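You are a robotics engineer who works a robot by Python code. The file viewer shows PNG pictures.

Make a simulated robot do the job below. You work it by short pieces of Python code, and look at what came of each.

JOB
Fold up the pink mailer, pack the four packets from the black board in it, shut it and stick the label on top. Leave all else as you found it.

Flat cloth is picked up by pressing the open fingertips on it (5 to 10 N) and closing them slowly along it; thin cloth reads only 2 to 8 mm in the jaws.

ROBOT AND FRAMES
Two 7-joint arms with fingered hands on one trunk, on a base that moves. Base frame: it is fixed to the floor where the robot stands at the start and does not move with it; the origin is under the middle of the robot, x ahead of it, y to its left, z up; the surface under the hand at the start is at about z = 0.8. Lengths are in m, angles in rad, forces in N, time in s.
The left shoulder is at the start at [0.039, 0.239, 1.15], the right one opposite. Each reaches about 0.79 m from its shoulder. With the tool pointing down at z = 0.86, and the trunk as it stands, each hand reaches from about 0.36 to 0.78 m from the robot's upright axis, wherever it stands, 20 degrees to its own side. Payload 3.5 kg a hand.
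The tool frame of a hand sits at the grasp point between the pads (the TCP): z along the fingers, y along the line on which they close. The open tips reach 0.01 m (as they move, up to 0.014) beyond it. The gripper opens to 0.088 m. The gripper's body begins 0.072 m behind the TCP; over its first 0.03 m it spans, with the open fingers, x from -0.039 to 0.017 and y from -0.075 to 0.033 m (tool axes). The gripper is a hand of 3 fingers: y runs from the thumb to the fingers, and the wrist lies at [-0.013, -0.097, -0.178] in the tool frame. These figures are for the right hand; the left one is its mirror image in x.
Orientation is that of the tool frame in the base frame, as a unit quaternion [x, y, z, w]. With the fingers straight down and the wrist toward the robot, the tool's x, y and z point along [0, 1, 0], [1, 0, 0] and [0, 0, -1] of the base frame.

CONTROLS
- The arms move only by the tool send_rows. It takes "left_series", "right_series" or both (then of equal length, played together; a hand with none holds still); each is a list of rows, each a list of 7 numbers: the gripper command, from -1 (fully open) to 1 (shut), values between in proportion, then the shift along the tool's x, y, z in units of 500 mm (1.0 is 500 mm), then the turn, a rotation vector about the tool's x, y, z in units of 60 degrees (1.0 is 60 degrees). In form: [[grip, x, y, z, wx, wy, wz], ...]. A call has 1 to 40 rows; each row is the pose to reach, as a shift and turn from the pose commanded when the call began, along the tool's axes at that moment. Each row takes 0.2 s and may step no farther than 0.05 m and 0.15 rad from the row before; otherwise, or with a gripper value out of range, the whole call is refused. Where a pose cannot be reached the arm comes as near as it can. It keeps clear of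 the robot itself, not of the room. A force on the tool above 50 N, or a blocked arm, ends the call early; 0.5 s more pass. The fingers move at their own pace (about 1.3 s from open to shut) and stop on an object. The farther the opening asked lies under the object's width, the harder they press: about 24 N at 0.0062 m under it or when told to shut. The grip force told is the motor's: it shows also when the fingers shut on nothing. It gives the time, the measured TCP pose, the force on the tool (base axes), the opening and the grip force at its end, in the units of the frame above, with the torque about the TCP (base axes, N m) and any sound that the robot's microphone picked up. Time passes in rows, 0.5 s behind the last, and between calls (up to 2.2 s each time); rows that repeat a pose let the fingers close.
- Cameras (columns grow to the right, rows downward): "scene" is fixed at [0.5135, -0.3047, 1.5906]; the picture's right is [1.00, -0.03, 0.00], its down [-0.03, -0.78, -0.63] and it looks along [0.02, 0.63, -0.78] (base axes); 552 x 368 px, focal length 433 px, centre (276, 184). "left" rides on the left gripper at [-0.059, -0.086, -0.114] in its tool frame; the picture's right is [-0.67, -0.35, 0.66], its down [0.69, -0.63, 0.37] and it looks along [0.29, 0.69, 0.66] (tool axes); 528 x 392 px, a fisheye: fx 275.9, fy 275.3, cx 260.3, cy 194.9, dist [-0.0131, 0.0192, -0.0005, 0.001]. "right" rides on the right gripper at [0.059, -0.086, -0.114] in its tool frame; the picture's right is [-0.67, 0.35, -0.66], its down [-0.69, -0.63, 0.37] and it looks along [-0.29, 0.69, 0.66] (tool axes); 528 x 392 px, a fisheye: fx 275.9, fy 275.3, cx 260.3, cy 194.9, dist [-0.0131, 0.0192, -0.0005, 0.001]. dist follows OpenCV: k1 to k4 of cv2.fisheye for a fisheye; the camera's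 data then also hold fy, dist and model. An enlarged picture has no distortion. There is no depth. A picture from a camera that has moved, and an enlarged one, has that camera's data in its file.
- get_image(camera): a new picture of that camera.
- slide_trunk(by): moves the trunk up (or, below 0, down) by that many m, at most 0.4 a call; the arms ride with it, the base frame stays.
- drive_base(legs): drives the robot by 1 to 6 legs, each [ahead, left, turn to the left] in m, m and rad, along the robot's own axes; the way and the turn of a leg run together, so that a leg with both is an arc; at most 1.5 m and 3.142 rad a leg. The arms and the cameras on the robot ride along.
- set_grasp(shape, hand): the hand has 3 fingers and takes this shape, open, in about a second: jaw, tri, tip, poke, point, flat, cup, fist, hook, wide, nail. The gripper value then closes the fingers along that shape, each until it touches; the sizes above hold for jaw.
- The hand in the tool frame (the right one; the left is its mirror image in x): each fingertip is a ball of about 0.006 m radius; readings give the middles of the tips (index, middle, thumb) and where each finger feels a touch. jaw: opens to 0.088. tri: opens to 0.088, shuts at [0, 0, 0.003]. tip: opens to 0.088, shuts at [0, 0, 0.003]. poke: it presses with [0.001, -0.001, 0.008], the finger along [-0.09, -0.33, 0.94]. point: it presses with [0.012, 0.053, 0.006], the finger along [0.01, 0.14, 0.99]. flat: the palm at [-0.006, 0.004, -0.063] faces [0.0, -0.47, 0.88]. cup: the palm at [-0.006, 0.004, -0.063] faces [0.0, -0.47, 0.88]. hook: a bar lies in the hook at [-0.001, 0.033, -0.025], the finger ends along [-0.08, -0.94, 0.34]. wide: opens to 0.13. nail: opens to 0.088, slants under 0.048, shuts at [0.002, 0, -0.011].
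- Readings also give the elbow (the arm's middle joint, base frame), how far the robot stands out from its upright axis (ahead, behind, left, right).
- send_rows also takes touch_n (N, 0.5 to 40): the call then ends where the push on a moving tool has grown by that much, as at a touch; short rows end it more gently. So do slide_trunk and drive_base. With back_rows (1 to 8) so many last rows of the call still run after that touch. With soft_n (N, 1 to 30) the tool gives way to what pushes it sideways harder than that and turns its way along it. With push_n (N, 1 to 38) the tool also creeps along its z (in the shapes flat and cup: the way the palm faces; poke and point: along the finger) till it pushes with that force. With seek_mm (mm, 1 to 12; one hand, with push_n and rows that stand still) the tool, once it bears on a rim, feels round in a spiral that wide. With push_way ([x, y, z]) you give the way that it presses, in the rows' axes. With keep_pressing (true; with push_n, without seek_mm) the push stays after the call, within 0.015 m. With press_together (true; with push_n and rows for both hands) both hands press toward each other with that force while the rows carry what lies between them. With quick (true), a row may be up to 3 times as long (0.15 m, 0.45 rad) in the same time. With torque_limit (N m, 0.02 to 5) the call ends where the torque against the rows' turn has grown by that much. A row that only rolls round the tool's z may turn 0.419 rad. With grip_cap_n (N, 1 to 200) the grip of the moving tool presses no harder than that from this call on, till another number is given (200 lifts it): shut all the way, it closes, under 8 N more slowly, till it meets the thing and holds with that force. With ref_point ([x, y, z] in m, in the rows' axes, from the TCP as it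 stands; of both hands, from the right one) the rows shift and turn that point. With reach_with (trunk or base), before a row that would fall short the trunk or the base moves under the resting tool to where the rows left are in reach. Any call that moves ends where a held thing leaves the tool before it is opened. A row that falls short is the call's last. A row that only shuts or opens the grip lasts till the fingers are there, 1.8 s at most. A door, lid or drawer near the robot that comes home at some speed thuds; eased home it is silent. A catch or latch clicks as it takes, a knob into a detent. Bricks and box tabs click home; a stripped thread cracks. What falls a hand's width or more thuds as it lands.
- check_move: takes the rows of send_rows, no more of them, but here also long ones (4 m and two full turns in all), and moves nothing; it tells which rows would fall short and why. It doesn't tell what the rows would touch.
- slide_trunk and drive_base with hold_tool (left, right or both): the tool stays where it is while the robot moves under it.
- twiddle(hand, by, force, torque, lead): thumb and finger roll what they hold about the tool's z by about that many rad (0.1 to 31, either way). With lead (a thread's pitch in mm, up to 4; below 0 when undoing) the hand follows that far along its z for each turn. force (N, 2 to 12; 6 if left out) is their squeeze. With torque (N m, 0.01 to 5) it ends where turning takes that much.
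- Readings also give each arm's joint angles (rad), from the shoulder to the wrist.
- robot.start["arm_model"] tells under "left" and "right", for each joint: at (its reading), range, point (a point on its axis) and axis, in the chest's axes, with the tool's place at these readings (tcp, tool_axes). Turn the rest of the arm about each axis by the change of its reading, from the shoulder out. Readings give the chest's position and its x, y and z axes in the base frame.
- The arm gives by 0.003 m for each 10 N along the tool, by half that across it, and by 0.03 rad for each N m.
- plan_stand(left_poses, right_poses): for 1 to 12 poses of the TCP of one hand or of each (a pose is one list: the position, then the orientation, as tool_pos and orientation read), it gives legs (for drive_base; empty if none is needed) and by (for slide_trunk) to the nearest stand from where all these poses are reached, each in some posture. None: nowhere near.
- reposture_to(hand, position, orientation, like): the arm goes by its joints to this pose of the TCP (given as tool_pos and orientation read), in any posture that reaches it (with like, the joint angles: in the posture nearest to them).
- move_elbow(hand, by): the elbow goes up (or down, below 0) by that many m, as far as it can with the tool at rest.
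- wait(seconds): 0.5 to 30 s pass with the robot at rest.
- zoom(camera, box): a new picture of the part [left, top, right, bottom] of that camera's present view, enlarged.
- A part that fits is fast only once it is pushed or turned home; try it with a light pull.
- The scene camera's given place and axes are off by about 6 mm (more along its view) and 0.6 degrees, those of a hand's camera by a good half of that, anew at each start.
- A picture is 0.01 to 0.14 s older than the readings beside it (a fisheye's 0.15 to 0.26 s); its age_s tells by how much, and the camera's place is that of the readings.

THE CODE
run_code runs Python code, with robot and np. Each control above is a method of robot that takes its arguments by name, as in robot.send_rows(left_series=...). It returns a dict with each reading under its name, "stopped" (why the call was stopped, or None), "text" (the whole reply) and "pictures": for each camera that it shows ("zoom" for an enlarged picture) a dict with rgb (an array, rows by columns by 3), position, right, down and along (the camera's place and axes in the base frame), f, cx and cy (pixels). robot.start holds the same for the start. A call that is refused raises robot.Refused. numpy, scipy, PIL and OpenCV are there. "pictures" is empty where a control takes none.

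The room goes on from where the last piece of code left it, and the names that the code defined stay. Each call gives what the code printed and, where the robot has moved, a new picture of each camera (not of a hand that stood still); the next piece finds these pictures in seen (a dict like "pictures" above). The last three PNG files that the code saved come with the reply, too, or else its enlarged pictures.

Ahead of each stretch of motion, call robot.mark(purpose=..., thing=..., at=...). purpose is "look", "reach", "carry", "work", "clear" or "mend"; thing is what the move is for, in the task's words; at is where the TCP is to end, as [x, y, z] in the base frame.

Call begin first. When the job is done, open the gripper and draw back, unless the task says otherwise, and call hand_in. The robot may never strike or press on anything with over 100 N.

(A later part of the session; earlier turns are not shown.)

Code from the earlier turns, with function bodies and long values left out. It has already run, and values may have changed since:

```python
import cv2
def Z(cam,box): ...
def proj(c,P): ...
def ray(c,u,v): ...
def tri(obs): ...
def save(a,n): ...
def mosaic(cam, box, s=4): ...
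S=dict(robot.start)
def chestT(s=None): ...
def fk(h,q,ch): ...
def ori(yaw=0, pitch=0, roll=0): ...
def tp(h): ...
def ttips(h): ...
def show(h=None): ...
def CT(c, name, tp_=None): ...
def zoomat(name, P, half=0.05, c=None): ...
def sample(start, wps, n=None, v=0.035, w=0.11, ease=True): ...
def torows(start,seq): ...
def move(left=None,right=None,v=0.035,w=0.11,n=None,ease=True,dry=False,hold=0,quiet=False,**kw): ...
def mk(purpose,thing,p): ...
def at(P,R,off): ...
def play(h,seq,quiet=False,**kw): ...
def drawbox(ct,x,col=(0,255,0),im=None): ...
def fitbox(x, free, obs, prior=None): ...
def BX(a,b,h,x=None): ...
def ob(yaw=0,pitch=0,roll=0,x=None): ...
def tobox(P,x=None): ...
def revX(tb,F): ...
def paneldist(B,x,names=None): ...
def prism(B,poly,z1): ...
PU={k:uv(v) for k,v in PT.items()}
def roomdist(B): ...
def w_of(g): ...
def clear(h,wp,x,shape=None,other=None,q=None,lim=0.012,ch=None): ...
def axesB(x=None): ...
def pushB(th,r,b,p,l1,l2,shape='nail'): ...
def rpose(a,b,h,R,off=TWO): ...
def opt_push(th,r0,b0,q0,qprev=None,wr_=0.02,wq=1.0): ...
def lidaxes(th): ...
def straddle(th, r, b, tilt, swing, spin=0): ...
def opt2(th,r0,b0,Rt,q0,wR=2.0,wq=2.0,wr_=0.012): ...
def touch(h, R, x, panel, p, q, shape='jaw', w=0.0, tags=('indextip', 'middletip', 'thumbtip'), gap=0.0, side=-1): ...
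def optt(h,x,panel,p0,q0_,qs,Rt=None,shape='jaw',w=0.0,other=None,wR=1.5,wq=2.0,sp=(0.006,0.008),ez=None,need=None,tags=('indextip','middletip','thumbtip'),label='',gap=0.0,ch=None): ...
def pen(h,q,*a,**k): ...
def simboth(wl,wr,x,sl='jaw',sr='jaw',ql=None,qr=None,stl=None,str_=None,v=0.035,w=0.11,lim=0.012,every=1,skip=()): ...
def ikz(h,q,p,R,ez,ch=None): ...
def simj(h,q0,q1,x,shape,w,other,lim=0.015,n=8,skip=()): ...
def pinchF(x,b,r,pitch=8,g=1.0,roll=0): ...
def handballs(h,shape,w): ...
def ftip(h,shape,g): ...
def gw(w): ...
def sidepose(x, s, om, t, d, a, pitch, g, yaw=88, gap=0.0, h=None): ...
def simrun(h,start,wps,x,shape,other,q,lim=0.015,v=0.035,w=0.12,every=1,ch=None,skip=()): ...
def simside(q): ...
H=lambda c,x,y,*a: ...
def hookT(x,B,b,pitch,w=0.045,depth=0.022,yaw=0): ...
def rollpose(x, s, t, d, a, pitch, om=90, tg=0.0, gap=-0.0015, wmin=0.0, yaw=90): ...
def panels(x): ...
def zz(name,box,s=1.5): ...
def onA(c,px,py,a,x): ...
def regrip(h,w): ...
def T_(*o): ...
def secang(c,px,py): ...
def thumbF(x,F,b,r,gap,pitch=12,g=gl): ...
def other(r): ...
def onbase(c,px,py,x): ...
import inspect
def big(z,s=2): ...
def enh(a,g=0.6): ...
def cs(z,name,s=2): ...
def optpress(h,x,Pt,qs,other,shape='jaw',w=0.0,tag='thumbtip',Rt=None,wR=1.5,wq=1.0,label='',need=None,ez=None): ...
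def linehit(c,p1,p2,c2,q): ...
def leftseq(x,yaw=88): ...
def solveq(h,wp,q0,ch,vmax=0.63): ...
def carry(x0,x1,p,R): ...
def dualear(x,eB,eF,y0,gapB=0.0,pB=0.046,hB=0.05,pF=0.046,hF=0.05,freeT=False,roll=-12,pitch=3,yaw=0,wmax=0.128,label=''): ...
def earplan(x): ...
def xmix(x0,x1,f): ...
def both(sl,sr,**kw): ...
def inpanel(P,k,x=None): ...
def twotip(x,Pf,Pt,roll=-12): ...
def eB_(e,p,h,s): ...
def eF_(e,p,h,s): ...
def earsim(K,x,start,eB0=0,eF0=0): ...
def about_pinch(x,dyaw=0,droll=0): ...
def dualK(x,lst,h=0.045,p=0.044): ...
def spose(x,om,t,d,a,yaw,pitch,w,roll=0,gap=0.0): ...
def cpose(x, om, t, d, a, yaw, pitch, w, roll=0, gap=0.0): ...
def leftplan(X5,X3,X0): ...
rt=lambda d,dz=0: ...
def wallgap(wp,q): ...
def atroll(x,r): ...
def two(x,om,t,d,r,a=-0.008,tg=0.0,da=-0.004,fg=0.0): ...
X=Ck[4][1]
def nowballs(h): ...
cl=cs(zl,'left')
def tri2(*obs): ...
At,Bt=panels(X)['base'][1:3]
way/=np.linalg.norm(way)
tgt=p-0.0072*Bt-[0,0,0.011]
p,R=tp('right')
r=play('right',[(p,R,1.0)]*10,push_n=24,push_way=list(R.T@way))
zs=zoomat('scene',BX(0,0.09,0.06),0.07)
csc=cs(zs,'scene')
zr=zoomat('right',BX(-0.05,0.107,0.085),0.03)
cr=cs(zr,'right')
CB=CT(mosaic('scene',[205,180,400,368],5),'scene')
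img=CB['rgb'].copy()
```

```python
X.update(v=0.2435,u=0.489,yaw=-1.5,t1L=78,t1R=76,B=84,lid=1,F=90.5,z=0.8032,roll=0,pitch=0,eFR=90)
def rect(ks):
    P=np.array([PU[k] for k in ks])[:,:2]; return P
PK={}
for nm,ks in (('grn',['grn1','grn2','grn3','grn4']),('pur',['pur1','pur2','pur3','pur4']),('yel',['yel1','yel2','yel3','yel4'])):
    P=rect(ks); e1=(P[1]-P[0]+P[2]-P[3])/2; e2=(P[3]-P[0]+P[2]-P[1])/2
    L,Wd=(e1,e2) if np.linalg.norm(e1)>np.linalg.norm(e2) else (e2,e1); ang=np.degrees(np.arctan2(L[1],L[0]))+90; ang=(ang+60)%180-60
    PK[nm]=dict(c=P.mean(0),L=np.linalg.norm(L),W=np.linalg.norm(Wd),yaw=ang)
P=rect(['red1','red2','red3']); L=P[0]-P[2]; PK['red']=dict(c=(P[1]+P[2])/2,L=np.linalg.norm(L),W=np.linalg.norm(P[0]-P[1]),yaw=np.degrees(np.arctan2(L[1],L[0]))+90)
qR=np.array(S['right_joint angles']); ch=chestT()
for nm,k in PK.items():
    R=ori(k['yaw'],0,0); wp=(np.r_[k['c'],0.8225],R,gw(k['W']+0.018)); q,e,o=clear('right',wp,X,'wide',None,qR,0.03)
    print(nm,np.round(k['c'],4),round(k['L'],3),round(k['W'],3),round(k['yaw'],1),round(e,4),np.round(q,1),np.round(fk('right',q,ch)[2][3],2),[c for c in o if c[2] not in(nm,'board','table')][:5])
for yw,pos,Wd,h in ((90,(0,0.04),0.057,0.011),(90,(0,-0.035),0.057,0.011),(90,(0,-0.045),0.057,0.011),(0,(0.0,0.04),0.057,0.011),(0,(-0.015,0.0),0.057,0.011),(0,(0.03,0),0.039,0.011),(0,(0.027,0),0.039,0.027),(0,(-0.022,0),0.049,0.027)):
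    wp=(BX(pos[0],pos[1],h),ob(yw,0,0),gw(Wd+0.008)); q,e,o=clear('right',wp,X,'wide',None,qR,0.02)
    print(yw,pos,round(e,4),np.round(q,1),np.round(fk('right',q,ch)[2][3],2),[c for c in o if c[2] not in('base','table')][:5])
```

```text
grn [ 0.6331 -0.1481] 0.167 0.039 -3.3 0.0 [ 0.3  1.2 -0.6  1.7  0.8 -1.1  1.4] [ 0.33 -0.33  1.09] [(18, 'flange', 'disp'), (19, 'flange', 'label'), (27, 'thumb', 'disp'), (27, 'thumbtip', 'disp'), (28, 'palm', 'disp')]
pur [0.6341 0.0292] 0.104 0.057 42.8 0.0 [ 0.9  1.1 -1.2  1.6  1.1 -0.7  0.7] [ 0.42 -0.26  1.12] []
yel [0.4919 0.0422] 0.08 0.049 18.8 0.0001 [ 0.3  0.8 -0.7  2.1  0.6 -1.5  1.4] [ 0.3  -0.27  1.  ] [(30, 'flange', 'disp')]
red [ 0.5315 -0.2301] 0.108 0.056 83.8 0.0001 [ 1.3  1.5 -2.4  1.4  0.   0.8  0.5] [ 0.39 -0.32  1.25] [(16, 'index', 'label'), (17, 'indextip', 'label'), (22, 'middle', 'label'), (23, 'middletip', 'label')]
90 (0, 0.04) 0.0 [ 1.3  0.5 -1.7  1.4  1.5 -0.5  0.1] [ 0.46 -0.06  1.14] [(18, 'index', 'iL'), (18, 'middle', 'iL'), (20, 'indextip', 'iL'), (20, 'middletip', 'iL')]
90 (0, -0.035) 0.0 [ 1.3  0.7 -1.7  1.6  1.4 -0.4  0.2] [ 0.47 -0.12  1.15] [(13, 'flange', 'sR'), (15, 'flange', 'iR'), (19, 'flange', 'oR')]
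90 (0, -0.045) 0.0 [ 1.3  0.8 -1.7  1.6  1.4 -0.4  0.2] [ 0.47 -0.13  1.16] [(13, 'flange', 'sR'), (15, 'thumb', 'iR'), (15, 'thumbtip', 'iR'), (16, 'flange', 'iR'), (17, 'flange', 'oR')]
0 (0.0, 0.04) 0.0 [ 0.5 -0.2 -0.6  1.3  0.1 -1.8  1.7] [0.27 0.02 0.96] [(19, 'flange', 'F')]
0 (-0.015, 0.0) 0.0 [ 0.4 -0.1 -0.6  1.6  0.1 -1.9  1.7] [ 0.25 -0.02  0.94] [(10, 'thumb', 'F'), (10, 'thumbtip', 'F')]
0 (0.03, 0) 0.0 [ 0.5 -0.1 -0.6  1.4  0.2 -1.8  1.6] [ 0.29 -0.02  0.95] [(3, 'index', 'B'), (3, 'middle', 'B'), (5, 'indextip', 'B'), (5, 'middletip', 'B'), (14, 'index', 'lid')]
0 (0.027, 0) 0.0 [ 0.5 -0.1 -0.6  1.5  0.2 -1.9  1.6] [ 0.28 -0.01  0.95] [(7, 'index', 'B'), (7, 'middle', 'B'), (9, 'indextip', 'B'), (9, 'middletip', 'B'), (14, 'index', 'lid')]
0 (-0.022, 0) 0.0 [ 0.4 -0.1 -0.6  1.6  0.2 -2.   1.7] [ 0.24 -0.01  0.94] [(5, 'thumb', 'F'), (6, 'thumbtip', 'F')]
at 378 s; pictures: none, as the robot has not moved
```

```python
ZT=0.955
def gpose(nm,roll,z=0.823,extra=0.02,pitch=0):
    k=PK[nm]; return (np.r_[k['c'],z],ori(k['yaw'],pitch,roll),gw(k['W']+extra))
def up(wp,z,g=None): return (np.r_[wp[0][:2],z],wp[1],wp[2] if g is None else g)
PL={'red':(90,0.0,0.041,0.011,-15),'pur':(90,0.0,-0.040,0.011,-15),'grn':(0,0.008,0.0,0.027,0),'yel':(0,0.008,0.0,0.043,0)}
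def ppose(nm):
    yw,a,b,h,rl=PL[nm]; return (BX(a,b,h),ob(yw,0,rl),gw(PK[nm]['W']))
q=np.array(S['right_joint angles']); st=tp('right')+(1.0,)
for nm in ('red','pur','grn','yel'):
    G=gpose(nm,PL[nm][4]); Pp=ppose(nm); print('---',nm)
    for wps in ([up(st,0.93),up(G,ZT),G],[up(G,ZT,Pp[2]),up(Pp,0.93),Pp]):
        seq=sample(st,wps,v=0.045)
        for i,wp in enumerate(seq):
            q,e,o=clear('right',wp,X,'wide',None,q,0.015); o=[c for c in o if c[2] not in(nm,'board','table','base')]
            if i%3==0 or i==len(seq)-1 or o: print(round(e,3),np.round(q,1),np.round(fk('right',q,ch)[2][3],2),o[:3])
        st=seq[-1]
```

```text
--- red
0.0 [ 0.8  0.4 -1.2  1.8  0.2 -1.1  1. ] [ 0.4  -0.08  1.02] []
0.0 [ 0.8  0.8 -1.1  2.2  0.5 -1.1  0.9] [ 0.42 -0.19  1.06] []
0.0 [ 0.8  1.3 -1.1  2.3  0.6 -0.7  0.7] [ 0.39 -0.31  1.15] []
0.0 [ 0.9  1.7 -1.4  2.3  0.9 -0.2  0.2] [ 0.33 -0.36  1.26] []
0.0 [ 1.1  2.  -1.6  2.1  2.8 -0.4 -1.7] [ 0.28 -0.37  1.31] []
0.0 [-0.1  1.8 -0.6  1.8  2.8 -0.6 -1.8] [ 0.28 -0.39  1.25] []
0.0 [-0.   1.6 -0.6  1.7  2.7 -0.6 -1.8] [ 0.28 -0.39  1.21] [(14, 'index', 'label')]
0.0 [ 0.   1.6 -0.7  1.6  2.6 -0.6 -1.8] [ 0.28 -0.39  1.19] [(14, 'index', 'label')]
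0.0 [-0.   1.6 -0.6  1.7  2.7 -0.6 -1.8] [ 0.28 -0.39  1.21] [(15, 'index', 'label')]
0.0 [-0.9  1.8  0.4  1.9  2.7 -0.6 -1.5] [ 0.26 -0.38  1.29] []
0.0 [-1.1  2.2  0.5  2.1  2.8 -0.1 -1.6] [ 0.35 -0.31  1.33] []
0.028 [-1.1  2.5  0.7  2.1  2.8  0.1 -1.5] [ 0.39 -0.23  1.34] []
0.128 [-1.1  2.5  0.8  2.2  2.8  0.1 -1.5] [ 0.39 -0.23  1.34] []
0.22 [-1.1  2.5  0.9  2.2  2.8  0.2 -1.5] [ 0.39 -0.23  1.34] []
0.262 [-1.1  2.5  0.8  2.1  2.8  0.  -1.4] [ 0.39 -0.23  1.34] []
--- pur
0.248 [-1.1  2.5  0.8  2.1  2.8  0.  -1.4] [ 0.39 -0.23  1.34] []
0.176 [-1.1  2.5  0.9  2.1  2.8  0.2 -1.4] [ 0.39 -0.23  1.34] []
0.135 [-1.1  2.5  0.8  2.1  2.8  0.2 -1.3] [ 0.39 -0.23  1.34] [(-2, 'middle', 'lid'), (-2, 'middletip', 'lid'), (10, 'indextip', 'lid')]
0.118 [-1.1  2.5  0.7  2.1  2.8  0.3 -1.3] [ 0.39 -0.23  1.34] [(-9, 'middle', 'lid'), (-8, 'palm', 'lid'), (-8, 'palm', 'tuck')]
0.105 [-1.1  2.5  0.7  2.   2.8  0.3 -1.2] [ 0.39 -0.23  1.34] [(-10, 'palm', 'lid'), (-6, 'palm', 'dR'), (-6, 'palm', 'tuck')]
0.094 [-1.1  2.5  0.7  2.   2.8  0.3 -1.2] [ 0.39 -0.23  1.34] [(0, 'thumb', 'dR'), (14, 'thumbtip', 'dR')]
0.086 [-1.1  2.5  0.6  1.9  2.8  0.3 -1.1] [ 0.39 -0.23  1.34] []
0.131 [-1.1  2.5  0.5  2.   2.8  0.4 -1.1] [ 0.39 -0.24  1.34] []
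0.146 [-1.1  2.5  0.5  2.   2.8  0.4 -1.1] [ 0.39 -0.24  1.34] []
0.131 [-1.1  2.5  0.5  2.   2.8  0.4 -1.1] [ 0.39 -0.24  1.34] []
0.083 [-1.1  2.5  0.6  1.9  2.8  0.3 -1.1] [ 0.39 -0.23  1.34] []
0.083 [-1.1  2.5  0.6  2.   2.8  0.3 -1.2] [ 0.39 -0.23  1.34] [(13, 'thumb', 'dR')]
0.086 [-1.1  2.5  0.7  2.   2.8  0.3 -1.2] [ 0.39 -0.23  1.34] [(-2, 'index', 'dR'), (2, 'palm', 'dR'), (2, 'thumb', 'dR')]
0.091 [-1.1  2.5  0.7  2.   2.8  0.3 -1.3] [ 0.39 -0.23  1.34] [(-9, 'middle', 'dR'), (-7, 'index', 'lid'), (-6, 'middle', 'lid')]
0.098 [-1.1  2.5  0.7  2.1  2.8  0.3 -1.4] [ 0.39 -0.23  1.34] [(-1, 'middle', 'lid'), (-1, 'middletip', 'lid'), (11, 'indextip', 'lid')]
0.12 [-1.1  2.5  0.8  2.1  2.8  0.2 -1.4] [ 0.39 -0.23  1.34] []
0.188 [-1.1  2.5  0.7  2.2  2.8  0.2 -1.5] [ 0.39 -0.23  1.34] []
0.205 [-1.1  2.5  0.7  2.1  2.8  0.1 -1.5] [ 0.39 -0.23  1.34] [(10, 'flange', 'sR'), (13, 'flange', 'iR')]
--- grn
0.188 [-1.1  2.5  0.7  2.2  2.8  0.2 -1.5] [ 0.39 -0.23  1.34] []
0.119 [-1.1  2.5  0.8  2.2  2.8  0.2 -1.4] [ 0.39 -0.23  1.34] []
0.079 [-1.1  2.5  0.7  2.1  2.8  0.3 -1.3] [ 0.39 -0.23  1.34] []
0.068 [-1.1  2.5  0.7  2.1  2.8  0.4 -1.2] [ 0.39 -0.23  1.34] [(3, 'middle', 'dR'), (3, 'middletip', 'dR'), (14, 'indextip', 'dR')]
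0.059 [-1.1  2.5  0.6  2.1  2.8  0.4 -1.2] [ 0.39 -0.23  1.34] [(-8, 'middle', 'dR'), (-6, 'middletip', 'dR'), (1, 'indextip', 'dR')]
0.052 [-1.1  2.5  0.6  2.1  2.8  0.5 -1.1] [ 0.39 -0.23  1.34] [(-7, 'index', 'dR'), (-4, 'indextip', 'dR'), (1, 'middle', 'dR')]
0.047 [-1.1  2.5  0.6  2.1  2.8  0.5 -1.1] [ 0.39 -0.24  1.34] [(12, 'index', 'dR')]
0.044 [-1.   2.5  0.4  2.   2.8  0.5 -0.9] [ 0.39 -0.24  1.35] []
0.047 [-0.9  2.5  0.2  2.   2.8  0.4 -0.5] [ 0.38 -0.24  1.36] []
0.051 [-1.   2.5  0.2  1.8  2.8  0.3 -0.3] [ 0.39 -0.24  1.35] []
0.093 [-1.1  2.5  0.2  1.9  2.8  0.4 -0.3] [ 0.39 -0.24  1.33] []
0.077 [-1.1  2.5  0.2  1.8  2.8  0.4 -0.3] [ 0.39 -0.24  1.33] []
0.06 [-0.9  2.5  0.1  1.9  2.8  0.3 -0.2] [ 0.38 -0.24  1.37] []
0.109 [-1.1  2.5  0.4  2.1  2.8  0.9 -0.6] [ 0.39 -0.24  1.34] []
0.145 [-1.1  2.5  0.5  2.3  2.8  1.  -0.7] [ 0.39 -0.24  1.34] [(2, 'index', 'dR'), (5, 'indextip', 'dR'), (6, 'middletip', 'dR')]
0.167 [-1.1  2.5  0.6  2.3  2.8  1.  -0.7] [ 0.39 -0.24  1.34] [(-8, 'index', 'dR'), (-8, 'middle', 'dR'), (-6, 'indextip', 'dR')]
0.192 [-1.1  2.5  0.6  2.4  2.8  1.  -0.7] [ 0.39 -0.23  1.34] [(5, 'index', 'lid'), (5, 'middle', 'dR'), (5, 'middle', 'lid')]
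0.246 [-1.1  2.5  0.7  2.4  2.8  1.  -0.7] [ 0.39 -0.23  1.34] []
0.285 [-1.1  2.5  0.6  2.4  2.8  0.9 -0.6] [ 0.39 -0.23  1.34] []
--- yel
0.276 [-1.1  2.5  0.6  2.4  2.8  0.9 -0.6] [ 0.39 -0.23  1.34] []
0.203 [-1.1  2.5  0.7  2.4  2.8  1.  -0.8] [ 0.39 -0.23  1.34] []
0.093 [-1.1  2.5  0.6  2.4  2.8  1.  -0.9] [ 0.39 -0.24  1.34] []
0.111 [-1.1  2.5  0.4  2.3  2.8  0.8 -0.8] [ 0.39 -0.24  1.34] []
0.125 [-1.1  2.5  0.4  2.3  2.8  0.7 -0.8] [ 0.39 -0.24  1.34] []
0.111 [-1.1  2.5  0.4  2.3  2.8  0.8 -0.8] [ 0.39 -0.24  1.34] []
0.089 [-1.1  2.5  0.6  2.4  2.8  1.  -0.9] [ 0.39 -0.24  1.34] []
0.194 [-1.1  2.5  0.6  2.4  2.8  1.  -0.8] [ 0.39 -0.23  1.34] []
0.27 [-1.1  2.5  0.6  2.4  2.8  0.9 -0.6] [ 0.39 -0.23  1.34] []
0.278 [-1.1  2.5  0.6  2.4  2.8  0.9 -0.6] [ 0.39 -0.23  1.34] []
at 378 s; pictures: none, as the robot has not moved
```

```python
def gpose(nm,roll=0,zc=0.8207,extra=0.02,pitch=0,long=False,off=(0,0)):
    k=PK[nm]; Wd=k['L'] if long else k['W']; R=ori(k['yaw']-(90 if long else 0),pitch,roll); f,t=ftip('right','wide',gw(Wd))
    return (at(np.r_[k['c']+off,zc],R,(f+t)/2),R,gw(min(Wd+extra,0.13)))
def ppose(nm,yw,a,b,h,rl,long=False,pitch=0):
    Wd=PK[nm]['L' if long else 'W']; R=ob(yw,pitch,rl); f,t=ftip('right','wide',gw(Wd)); return (at(BX(a,b,h),R,(f+t)/2),R,gw(Wd+0.008))
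qn=np.array([0.4,0.9,-0.7,1.9,0.6,-1.3,1.4])
for rl in (0,8,14):
    G=gpose('red',rl,long=True,extra=0.018); q,e,o=clear('right',G,X,'wide',None,qn,0.035); print('red',rl,np.round(G[0],3),np.round(q,1),np.round(fk('right',q,ch)[2][3],2),[c for c in o if c[2] not in('table',)][:8])
for rl in (-5,-12,-18):
    Pp=ppose('red',90,-0.022,0.0,0.0095,rl,True); q,e,o=clear('right',Pp,X,'wide',None,qR,0.03); print('red place',rl,np.round(q,1),np.round(fk('right',q,ch)[2][3],2),[c for c in o if c[2] not in('table','base')][:6])
for nm,a,b,h in (('grn',0.030,0,0.0095),('pur',-0.002,0.042,0.0255),('yel',-0.002,-0.054,0.0255)):
    Pp=ppose(nm,0,a,b,h,0); q,e,o=clear('right',Pp,X,'wide',None,qR,0.02); print(nm,np.round(q,1),np.round(fk('right',q,ch)[2][3],2),[c for c in o if c[2] not in('table','base')][:6])
```

```text
red 0 [ 0.532 -0.229  0.816] [-0.2  1.4 -0.4  2.   0.6 -0.9  1.6] [ 0.25 -0.39  1.14] [(2, 'indextip', 'grn'), (7, 'index', 'grn'), (7, 'indextip', 'board'), (7, 'middletip', 'board'), (7, 'thumbtip', 'board'), (12, 'middletip', 'grn'), (13, 'index', 'board'), (13, 'middle', 'board')]
red 8 [ 0.532 -0.228  0.816] [-0.2  1.4 -0.4  1.9  0.6 -0.7  1.6] [ 0.24 -0.4   1.15] [(2, 'indextip', 'grn'), (6, 'middletip', 'board'), (7, 'thumbtip', 'board'), (8, 'index', 'grn'), (8, 'indextip', 'board'), (12, 'middle', 'board'), (12, 'middletip', 'grn'), (14, 'index', 'board')]
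red 14 [ 0.532 -0.228  0.817] [-0.3  1.4 -0.3  1.9  0.6 -0.5  1.6] [ 0.24 -0.4   1.16] [(2, 'indextip', 'grn'), (5, 'middletip', 'board'), (7, 'thumbtip', 'board'), (8, 'index', 'grn'), (8, 'indextip', 'board'), (11, 'middle', 'board'), (13, 'middletip', 'grn'), (14, 'index', 'board')]
red place -5 [ 1.2  0.6 -1.6  1.6  1.1 -0.6  0.4] [ 0.46 -0.11  1.11] [(26, 'thumb', 'F'), (28, 'camera', 'F'), (28, 'camera', 'sR'), (29, 'palm', 'F'), (30, 'camera', 'iR'), (30, 'flange', 'F')]
red place -12 [ 1.1  0.6 -1.5  1.7  0.9 -0.8  0.5] [ 0.45 -0.12  1.09] [(18, 'thumb', 'F'), (20, 'flange', 'F'), (20, 'palm', 'F'), (24, 'index', 'F'), (28, 'camera', 'F')]
red place -18 [ 1.   0.6 -1.5  1.7  0.7 -0.9  0.6] [ 0.44 -0.12  1.08] [(12, 'palm', 'F'), (12, 'thumb', 'F'), (13, 'flange', 'F'), (18, 'index', 'F'), (29, 'flange', 'iR'), (30, 'flange', 'sR')]
grn [ 0.5 -0.1 -0.6  1.4  0.2 -1.8  1.6] [ 0.29 -0.02  0.95] [(2, 'index', 'B'), (2, 'middle', 'B'), (4, 'indextip', 'B'), (4, 'middletip', 'B'), (13, 'index', 'lid'), (13, 'middle', 'lid')]
pur [ 0.6 -0.2 -0.6  1.4  0.1 -1.9  1.7] [0.27 0.02 0.96] []
yel [ 0.3  0.  -0.6  1.8  0.3 -2.   1.6] [ 0.25 -0.06  0.93] []
at 378 s; pictures: none, as the robot has not moved
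```

```python
def chk(h,seq,x,shape='wide',oth=None,q=None,lim=0.015,skip=(),every=3):
    q=np.array(S[h+'_joint angles']) if q is None else q; ch=chestT()
    for i,wp in enumerate(seq):
        q,e,o=clear(h,wp,x,shape,oth,q,lim,ch); o=[c for c in o if c[2] not in skip]
        if i%every==0 or i==len(seq)-1 or o or e>1e-3: print(i,round(e,3),np.round(q,1),np.round(fk(h,q,ch)[2][3],2),o[:3])
    return q
G=gpose('grn',0,extra=0.024); pR,RR=tp('right'); pL,RL=tp('left')
wr=[(pR+[-0.005,-0.01,0.04],RR,0.8),(np.array([0.48,0.10,0.965]),ori(35,10,-8),G[2]),(np.array([0.60,-0.10,0.945]),G[1],G[2]),up(G,0.885)]
sr=sample((pR,RR,1.0),wr,v=0.04)
l1=(pL+[0,0.0,0.002],RL,gw(0.036)); wl=[(pL+[0,0,0.085],RL,gw(0.036)),(np.array([0.475,0.42,0.975]),ob(-45,10,0),gw(0.04))]
sl=[(pL,RL,1.0)]+sample((pL,RL,gw(0.012)),[l1],2)+sample(l1,wl,v=0.025)
n=max(len(sl),len(sr)); sl+=[sl[-1]]*(n-len(sl)); sr+=[sr[-1]]*(n-len(sr))
chk('right',sr,X,skip=('grn','board')); print(); chk('left',sl,X)
```

```text
0 0.0 [ 0.8  0.4 -1.2  1.8  0.2 -1.1  1. ] [ 0.4  -0.09  1.01] []
3 0.0 [ 0.7  0.5 -1.   2.1  0.5 -1.4  1.1] [ 0.39 -0.14  1.01] []
6 0.0 [ 0.6  0.7 -0.8  2.3  0.7 -1.8  1.3] [ 0.37 -0.2   1.01] []
9 0.0 [ 0.4  0.9 -0.5  2.4  0.9 -1.9  1.4] [ 0.35 -0.26  1.03] []
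12 0.0 [ 0.3  1.  -0.3  2.2  1.  -1.8  1.5] [ 0.33 -0.31  1.06] []
15 0.0 [ 0.2  1.1 -0.2  2.   1.1 -1.6  1.4] [ 0.32 -0.33  1.07] []
17 0.0 [ 0.2  1.  -0.2  1.8  1.  -1.4  1.3] [ 0.31 -0.33  1.06] []

0 0.0 [ 1.   0.5 -0.9  1.1  2.1 -1.5 -0.9] [0.22 0.51 1.07] [(-6, 'middletip', 'iL'), (-6, 'thumbtip', 'oL'), (-5, 'indextip', 'iL')]
1 0.0 [ 1.   0.5 -0.9  1.1  2.1 -1.5 -0.9] [0.22 0.51 1.07] [(6, 'indextip', 'iL'), (6, 'middletip', 'iL'), (6, 'thumb', 'oL')]
2 0.0 [ 1.   0.5 -0.9  1.1  2.1 -1.5 -0.9] [0.22 0.51 1.07] [(8, 'thumb', 'oL'), (9, 'thumb', 'sL'), (10, 'palm', 'iL')]
3 0.0 [ 1.   0.5 -0.9  1.1  2.1 -1.5 -0.9] [0.22 0.51 1.07] [(10, 'thumb', 'oL'), (12, 'indextip', 'iL'), (12, 'middletip', 'iL')]
4 0.0 [ 1.   0.6 -0.9  1.2  2.1 -1.6 -0.8] [0.22 0.52 1.08] [(12, 'indextip', 'iL'), (12, 'middletip', 'iL'), (12, 'thumbtip', 'oL')]
5 0.0 [ 1.   0.6 -0.9  1.2  2.1 -1.6 -0.8] [0.22 0.53 1.09] [(13, 'middletip', 'iL'), (14, 'indextip', 'iL'), (14, 'thumbtip', 'oL')]
6 0.0 [ 1.1  0.6 -0.9  1.3  2.2 -1.6 -0.7] [0.22 0.53 1.1 ] []
9 0.0 [ 1.   0.8 -0.8  1.5  2.1 -1.4 -0.6] [0.18 0.57 1.11] []
12 0.0 [ 0.9  0.9 -0.8  1.6  2.  -1.2 -0.4] [0.14 0.59 1.11] []
15 0.0 [ 0.8  1.  -0.7  1.7  1.9 -1.1 -0.2] [0.12 0.61 1.11] []
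17 0.0 [ 0.8  1.  -0.7  1.7  1.9 -1.1 -0.2] [0.12 0.61 1.11] []
at 378 s; pictures: none, as the robot has not moved
```

```python
sr2=[(p+[0,0,0.007],R,g) for p,R,g in sr]
mk('reach','packet WIDE STRAWS',sr[-1][0])
r=both(sl,sr2)
def pview(nm,name='right',half=0.1):
    k=PK[nm]; z=zoomat(name,np.r_[k['c'],0.828],half); c=cs(z,name); img=c['rgb'].copy(); t=np.radians(k['yaw']); w=np.array([np.cos(t),np.sin(t)]); l=np.array([-w[1],w[0]])
    C=np.array([np.r_[k['c']+sa*k['L']/2*l+sb*k['W']/2*w,0.828] for sa,sb in ((1,1),(1,-1),(-1,-1),(-1,1))]); cv2.polylines(img,[proj(c,C).astype(np.int32)],True,(0,255,255),1); return c,img
cr,img=pview('grn'); save(img,'a.png')
CS=CT(mosaic('scene',[150,40,320,215],5),'scene'); save(drawbox(CS,X),'b.png')
```

```text
left p [0.4767 0.4222 0.9729] y [ 0.675 -0.716  0.179] z [ 0.122 -0.132 -0.984] F [0.4 0.3 0.3] w 0.0396 gf 0.0 elb [0.122 0.612 1.119] q [ 0.84  0.99 -0.74  1.71  1.9  -1.07 -0.24]
right p [ 0.6361 -0.1466  0.8848] y [ 0.998 -0.057  0.   ] z [-0.   -0.01 -1.  ] F [-0.   0.9 -0.4] w 0.0633 gf 0.0 elb [ 0.304 -0.324  1.059] q [ 0.2   1.03 -0.2   1.84  0.96 -1.43  1.27]
t 382.5 stopped None chest z 1.2143
[] [[-0.0038, 0.0047, 0.0025], [0.0101, 0.0057, 0.0001], [0.0007, -0.0045, 0.0012]] [[0.0071, 0.0063, 0.0082], None, None]
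at 383 s; pictures: scene, right, left, a.png, b.png
```

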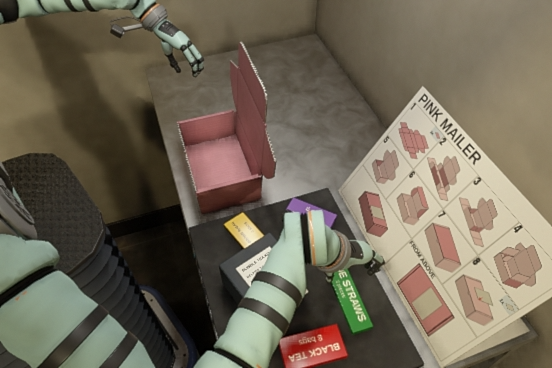

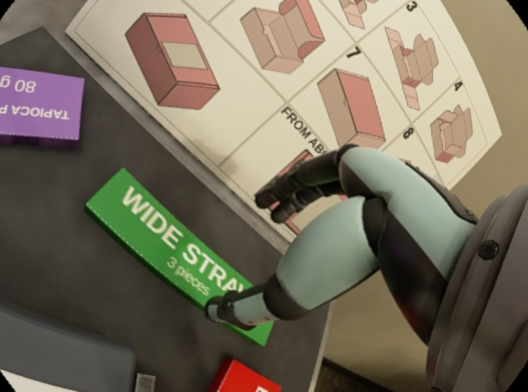

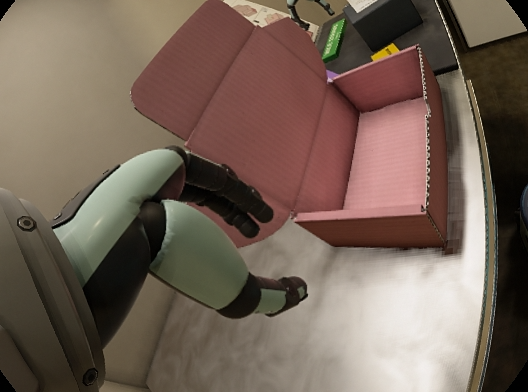

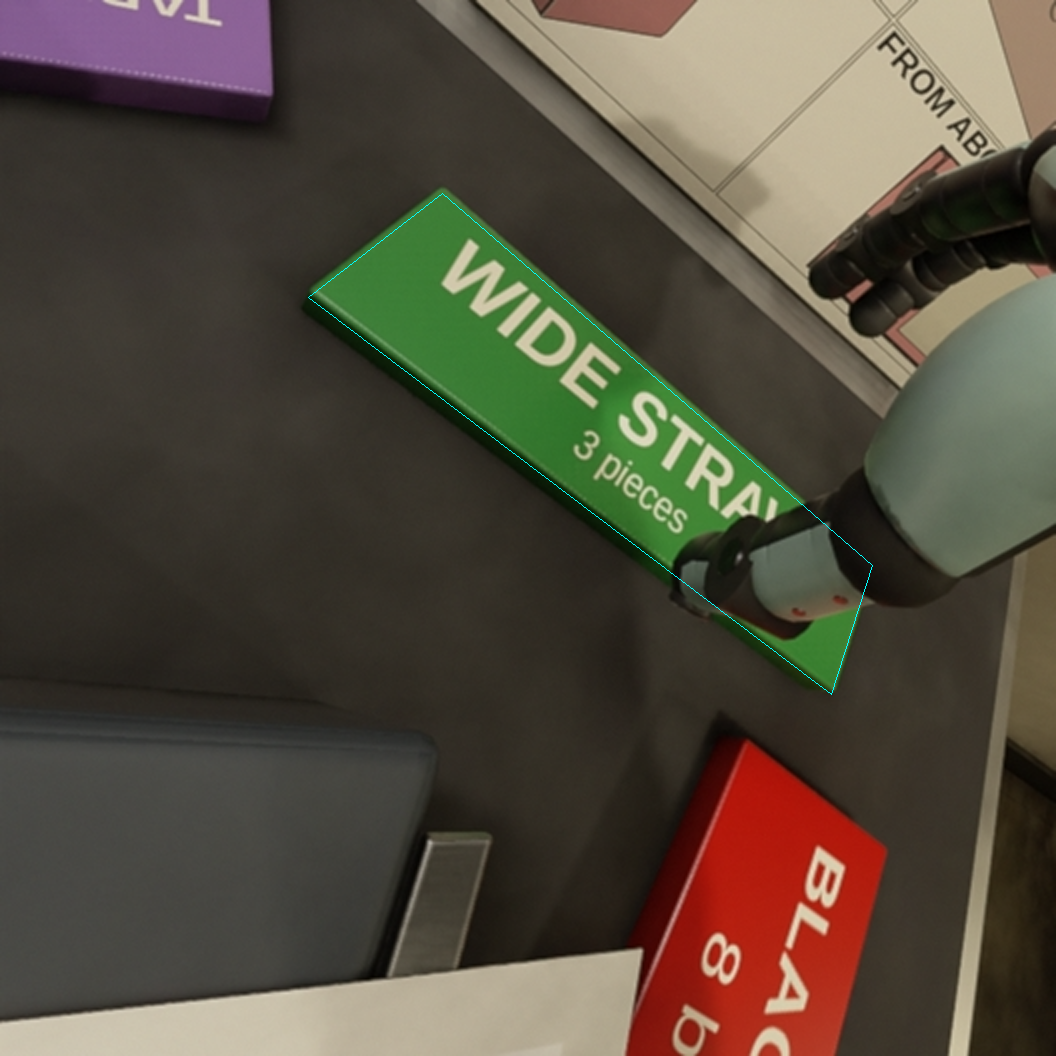

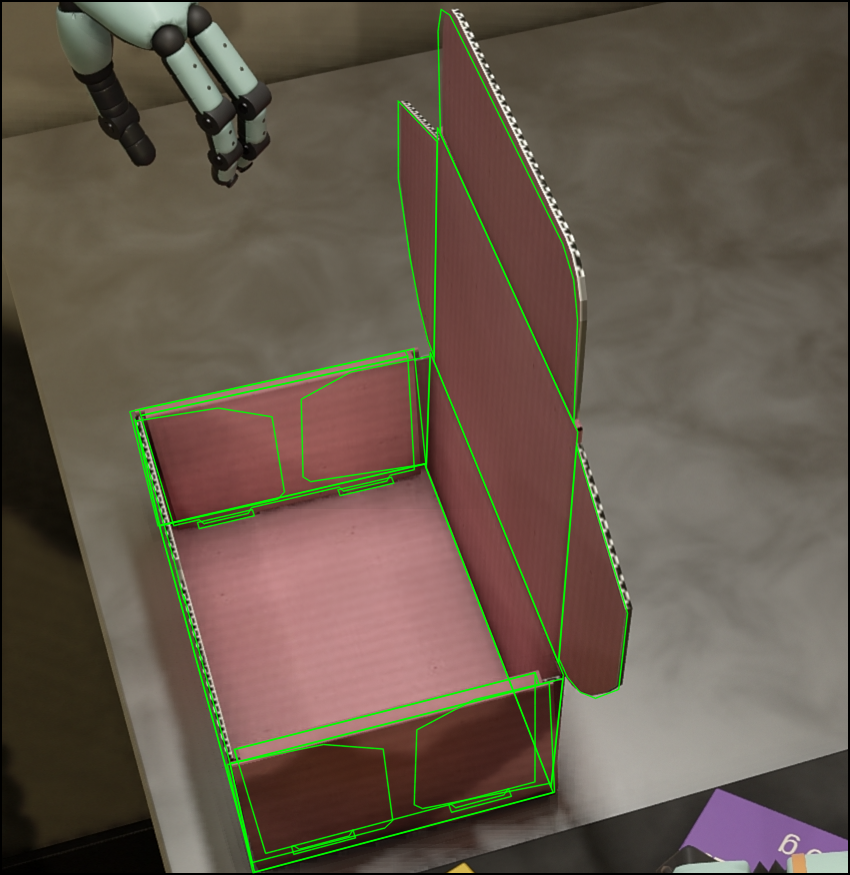

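```python
z=Z('right',[110,0,240,120]); save(big(z,1.6),'a.png')
z=Z('scene',[385,235,475,345]); save(big(z,1.6),'b.png')
z=Z('scene',[440,255,530,335]); save(big(z,1.6),'c.png')
G=gpose('grn',0,extra=0.022,off=(0.0006,0))
mk('reach','packet WIDE STRAWS',G[0])
r=move(right=[G],v=0.022,quiet=True)
r=play('right',[tp('right')+(1.0,)],grip_cap_n=12); print(tobox(ttips('right')),ttips('right'))
```

```text
right p [ 0.6337 -0.1467  0.8241] y [ 0.998 -0.056 -0.   ] z [-0.001 -0.003 -1.   ] F [-0.2  0.5  0. ] w 0.0368 gf 10.7 elb [ 0.296 -0.312  1.032] q [ 0.17  0.94 -0.26  1.72  0.81 -1.26  1.2 ]
t 385.3 stopped None chest z 1.2144
   touch [[0.0043, 0.0166, 0.0037], None, [-0.0004, -0.0238, 0.0029]] []
[[ 0.1772 -0.382   0.0171]
 [ 0.1769 -0.396   0.018 ]
 [ 0.1271 -0.3849  0.0168]] [[ 0.6561 -0.143   0.8203]
 [ 0.6555 -0.157   0.8212]
 [ 0.606  -0.1446  0.82  ]]
at 385 s; pictures: scene, right, a.png, b.png, c.png
```

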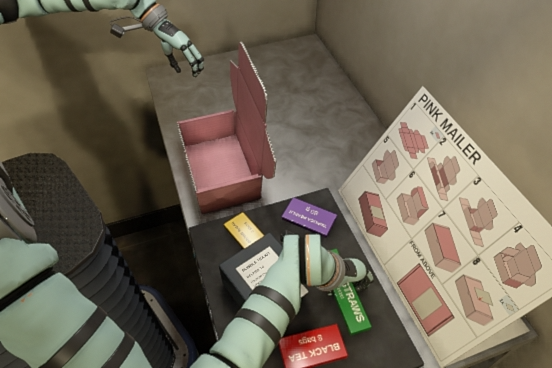

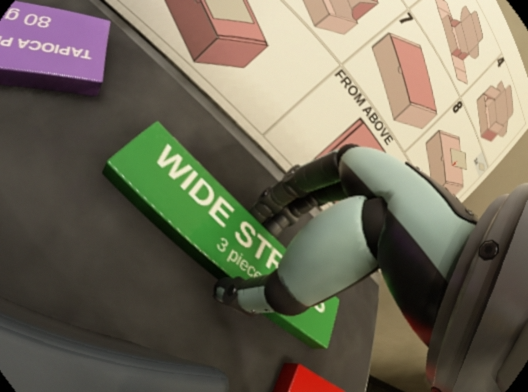

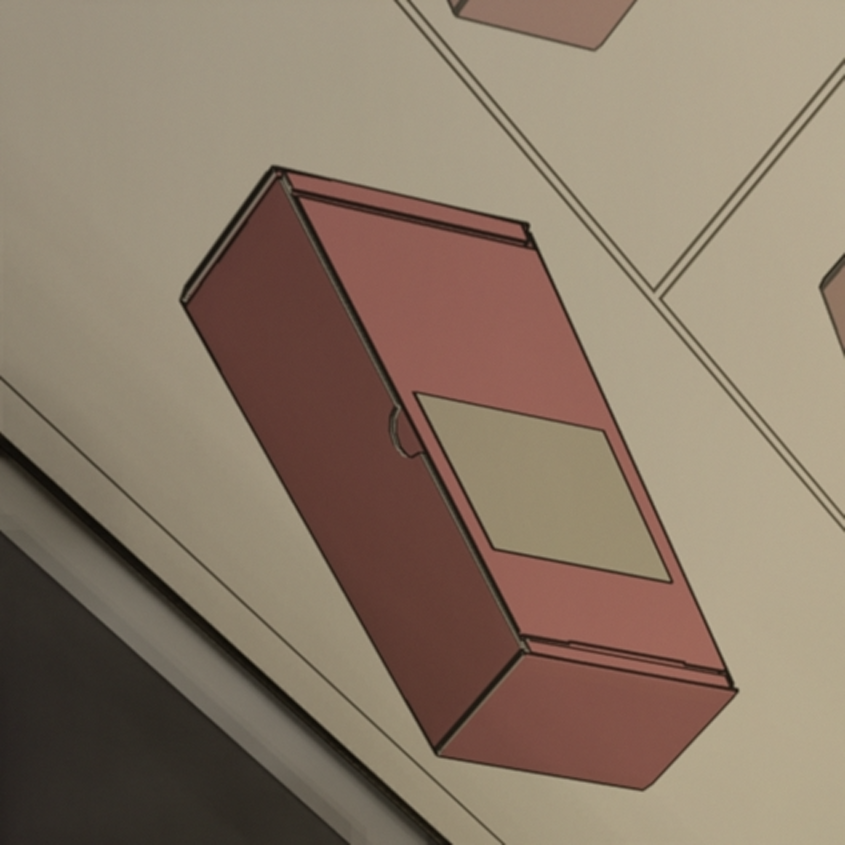

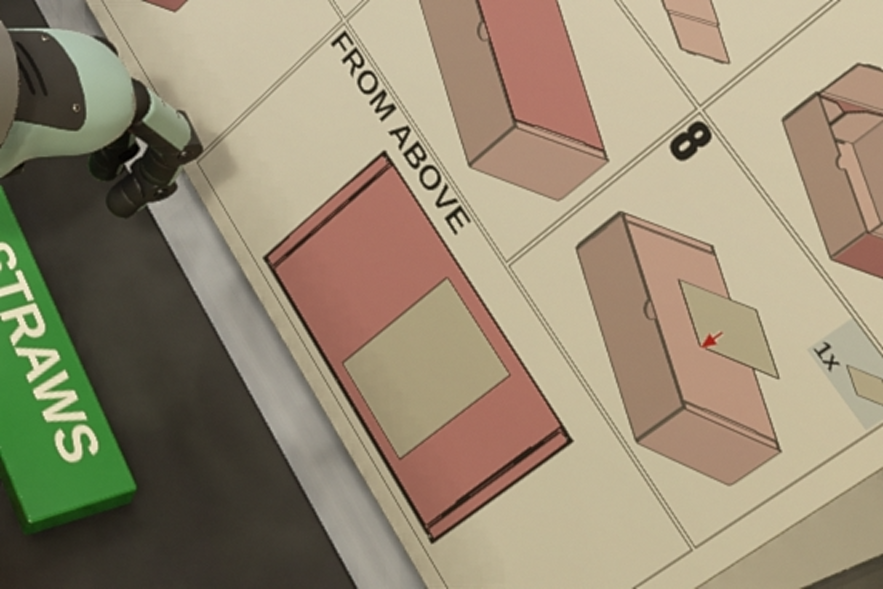

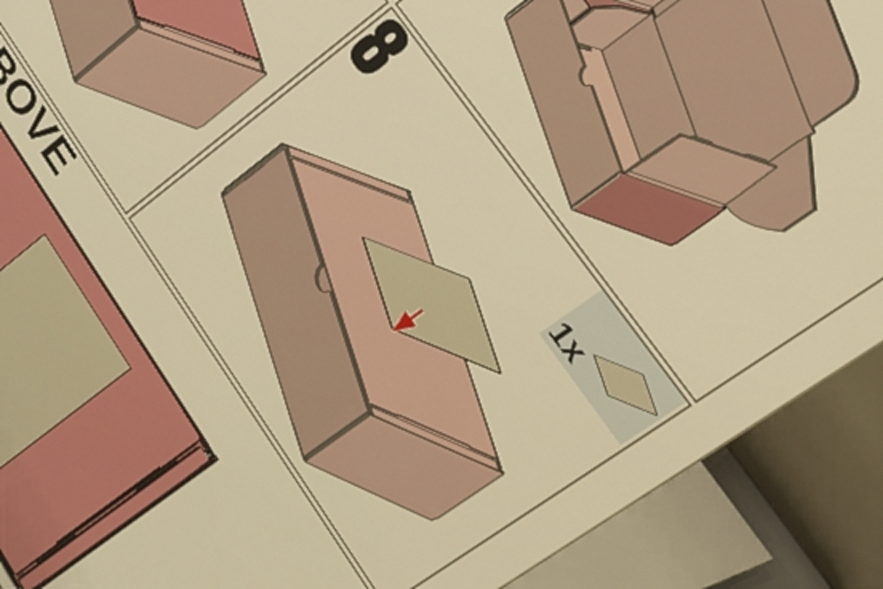

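```python
def packballs(nm,wp,long=False,off=np.zeros(3)):
    k=PK[nm]; L,Wd=(k['W'],k['L']) if long else (k['L'],k['W']); zc=-0.006 if long else 0.003
    P=np.array([[sx*(L/2-0.008),sy*(Wd/2-0.008),zc] for sx in np.linspace(-1,1,7) for sy in (-1,0,1)])+off
    return np.c_[wp[0]+P@wp[1].T,np.full(len(P),0.009)]
def chkp(nm,seq,x,long=False,skip=()):
    for i,wp in enumerate(seq):
        B=packballs(nm,wp,long); D=dict(paneldist(B,x),**roomdist(B)); o=sorted((round(v.min()*1000),k) for k,v in D.items() if v.min()<0.015 and k not in skip+(nm,'board','table','base'))
        if o: print('  pack',i,o[:3])
p,R=tp('right'); Pp=ppose('grn',0,0.027,0.0,0.0095,0); Pp=(Pp[0]+0.002*At,Pp[1],1.0)
wps=[(p+[0,0,0.09],R,1.0),(np.array([0.56,-0.08,0.935]),ori(0,-4,0),1.0),(np.array([0.515,0.0,0.935]),ori(4,-6,0),1.0),(BX(0.012,-0.01,0.128),ob(0,-2,0),1.0),(Pp[0]+[-0.004,0,0.06],Pp[1],1.0),(Pp[0]+[0,0,0.012],Pp[1],1.0)]
seq=sample((p,R,1.0),wps,v=0.035); chk('right',[(a,b,gw(0.037)) for a,b,c in seq],X,skip=('grn','board','base','table')); chkp('grn',seq,X)
print(robot.check_move(right_series=torows((p,R),seq))['text'])
```

```text
0 0.0 [ 0.2  1.  -0.2  1.8  0.8 -1.3  1.2] [ 0.3  -0.32  1.04] []
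3 0.0 [ 0.2  1.1 -0.2  2.   1.1 -1.6  1.4] [ 0.31 -0.33  1.07] []
6 0.0 [ 0.3  1.  -0.3  2.2  1.2 -1.9  1.7] [ 0.33 -0.31  1.06] []
9 0.0 [ 0.5  0.8 -0.6  2.2  1.3 -2.3  2. ] [ 0.37 -0.24  1.03] []
12 0.0 [ 0.7  0.5 -0.8  2.   1.3 -2.5  2.3] [ 0.4  -0.13  1.01] []
15 0.0 [ 0.9  0.3 -0.9  1.7  1.1 -2.4  2.3] [ 0.4  -0.05  1.02] []
17 0.0 [ 0.9  0.3 -1.1  1.5  0.9 -2.   2.2] [ 0.4  -0.05  1.02] [(10, 'index', 'B'), (10, 'middle', 'B'), (13, 'index', 'lid')]
18 0.0 [ 0.9  0.3 -1.1  1.5  0.8 -1.9  2.2] [ 0.4  -0.05  1.02] [(7, 'index', 'B'), (7, 'middle', 'B'), (11, 'indextip', 'B')]
every row is in reach
right fingertips at the last pose, as now bent (base frame): [[0.439, 0.404, 0.824], [0.444, 0.391, 0.825], [0.393, 0.385, 0.825]]
at 385 s; pictures: scene
```

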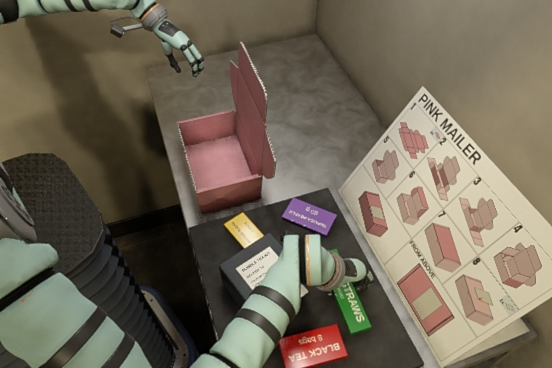

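```python
wps=[(p+[0,0,0.09],R,1.0),(np.array([0.56,-0.08,0.935]),ori(2,0,0),1.0),(np.array([0.515,0.0,0.935]),ori(8,0,0),1.0),(BX(0.012,-0.01,0.128),ob(2,2,0),1.0),(Pp[0]+[-0.004,0,0.06],Pp[1],1.0),(Pp[0]+[0,0,0.014],Pp[1],1.0)]
mk('carry','packet WIDE STRAWS',Pp[0])
r=move(right=wps,v=0.033)
zl=zoomat('left',BX(0.0,0.0,0.03),0.13); cl=cs(zl,'left'); save(drawbox(cl,X),'a.png')
zr=zoomat('right',BX(0.02,0.02,0.02),0.09); cr=cs(zr,'right'); save(drawbox(cr,X),'b.png')
```

```text
20 rows
right p [0.519  0.2446 0.8307] y [ 1.    -0.029 -0.003] z [-0.003 -0.002 -1.   ] F [ 0.  -0.3 -0.7] w 0.0328 gf 12.2 elb [ 0.382 -0.049  1.005] q [ 0.82  0.26 -0.99  1.52  0.77 -1.99  2.14]
t 390.3 stopped None chest z 1.2137
   ['right_touch: [[0.005, 0.0183, 0.0041], [-0.0089, 0.0178, 0.0027], [0.0005, -0.0216, 0.0023]]', "right joints allow a turn about the tool's z of: [0.873, -2.793]"]
at 390 s; pictures: scene, right, a.png, b.png
```

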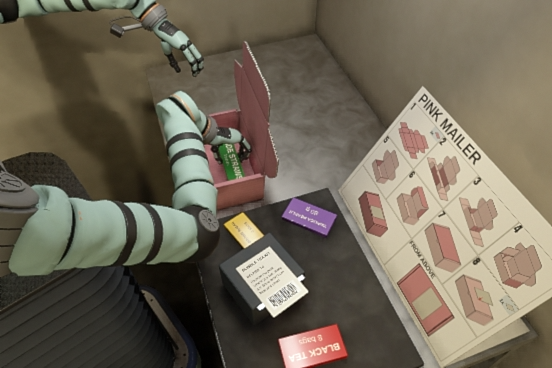

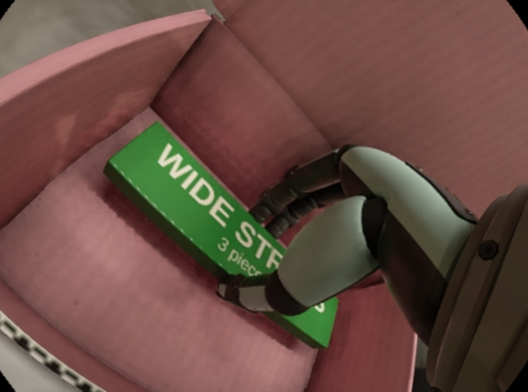

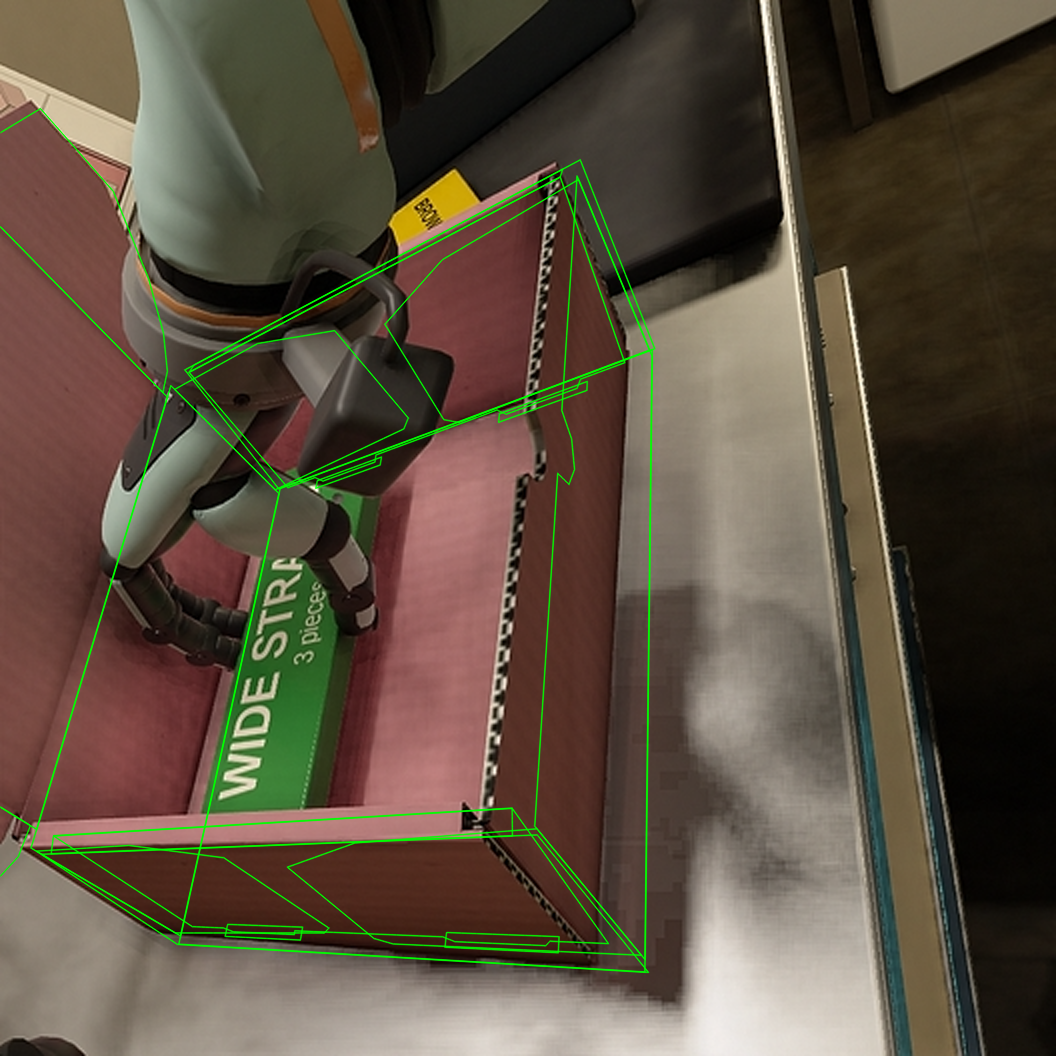

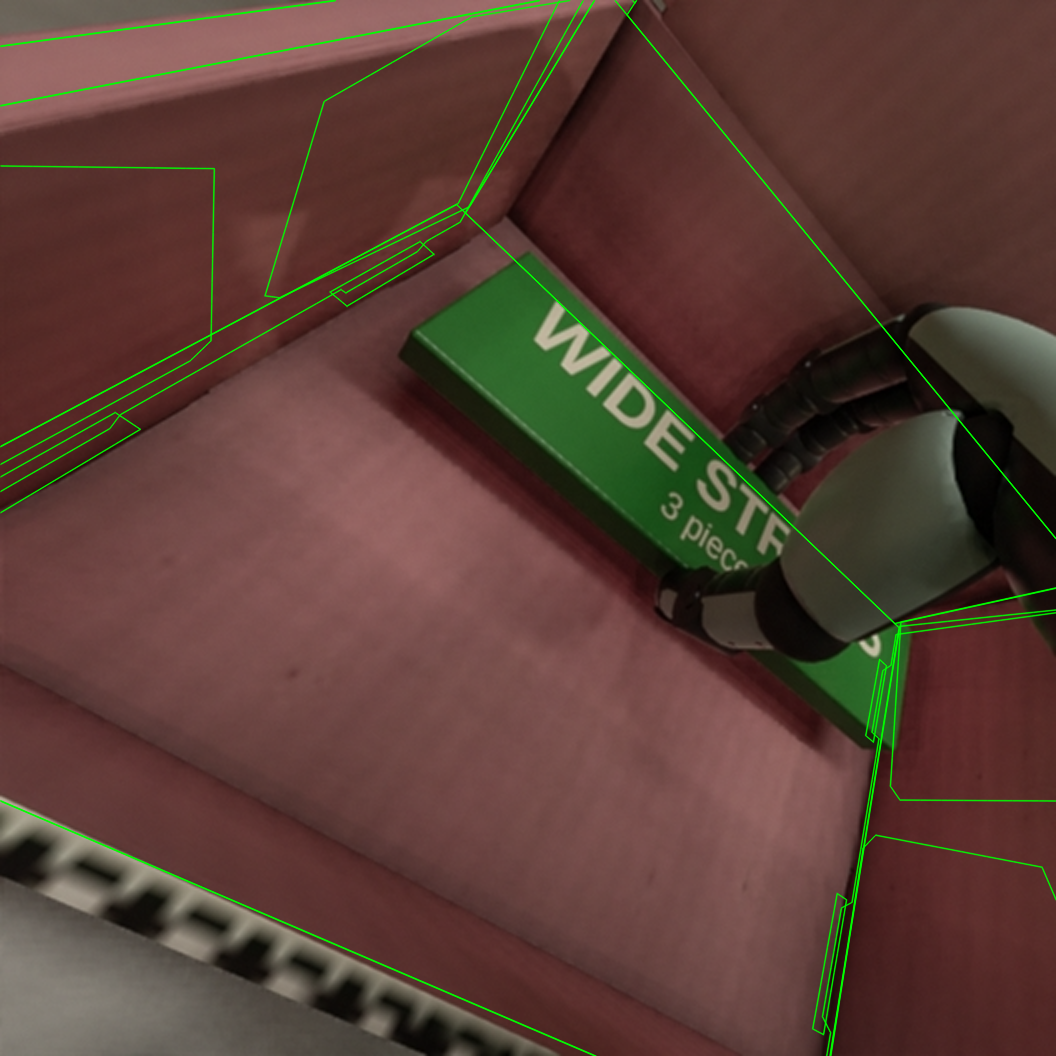

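```python
CS=CT(mosaic('scene',[150,40,320,215],5),'scene'); save(CS['rgb'],'a.png')
obs=[(cl,487,838,'oL',0.0787,-0.0698,-0.003),(cl,596,962,'oL',0.0,-0.0698,-0.003),(cl,556,165,'oR',0.0787,-0.0698,-0.003),(cl,628,355,'oR',0,-0.0698,-0.003),(cr,508,216,'base',0.0698,0.1085),(cl,30,102,'dR',0.069,0.103)]
X=fitbox(X,['u','v','yaw','lid'],obs); save(drawbox(cr,X),'b.png')
print(tobox(ttips('right')),clear('right',tp('right')+(gw(0.035),),X,'wide',None,None,0.03)[2][:8])
z=zoomat('left',BX(0.07,0.0,0.09),0.05); save(enh(big(z,2),0.8),'c.png')
```

```text
{'u': 0.4971, 'v': 0.239, 'z': 0.8032, 'yaw': -2.4, 'F': 90.5, 'pitch': 0, 'roll': 0, 'B': 84, 'lid': 1.3, 'eBR': 90, 'eFR': 90, 'oR': 90, 'tR': 180, 'tuck': 2, 't1R': 76, 'oL': 90, 'eBL': 90, 'eFL': 90, 'tL': 180, 't1L': 78} res mm [1.5 1.5 1.4 3.  1.1 3. ]
[[ 0.0425  0.0122  0.024 ]
 [ 0.044  -0.0022  0.0243]
 [-0.0026  0.0074  0.0254]] [(15, 'middle', 'B'), (16, 'index', 'B'), (19, 'indextip', 'base'), (19, 'middletip', 'base'), (19, 'thumbtip', 'base'), (20, 'index', 'lid'), (20, 'indextip', 'B'), (20, 'middle', 'lid')]
at 390 s; pictures: a.png, b.png, c.png
```

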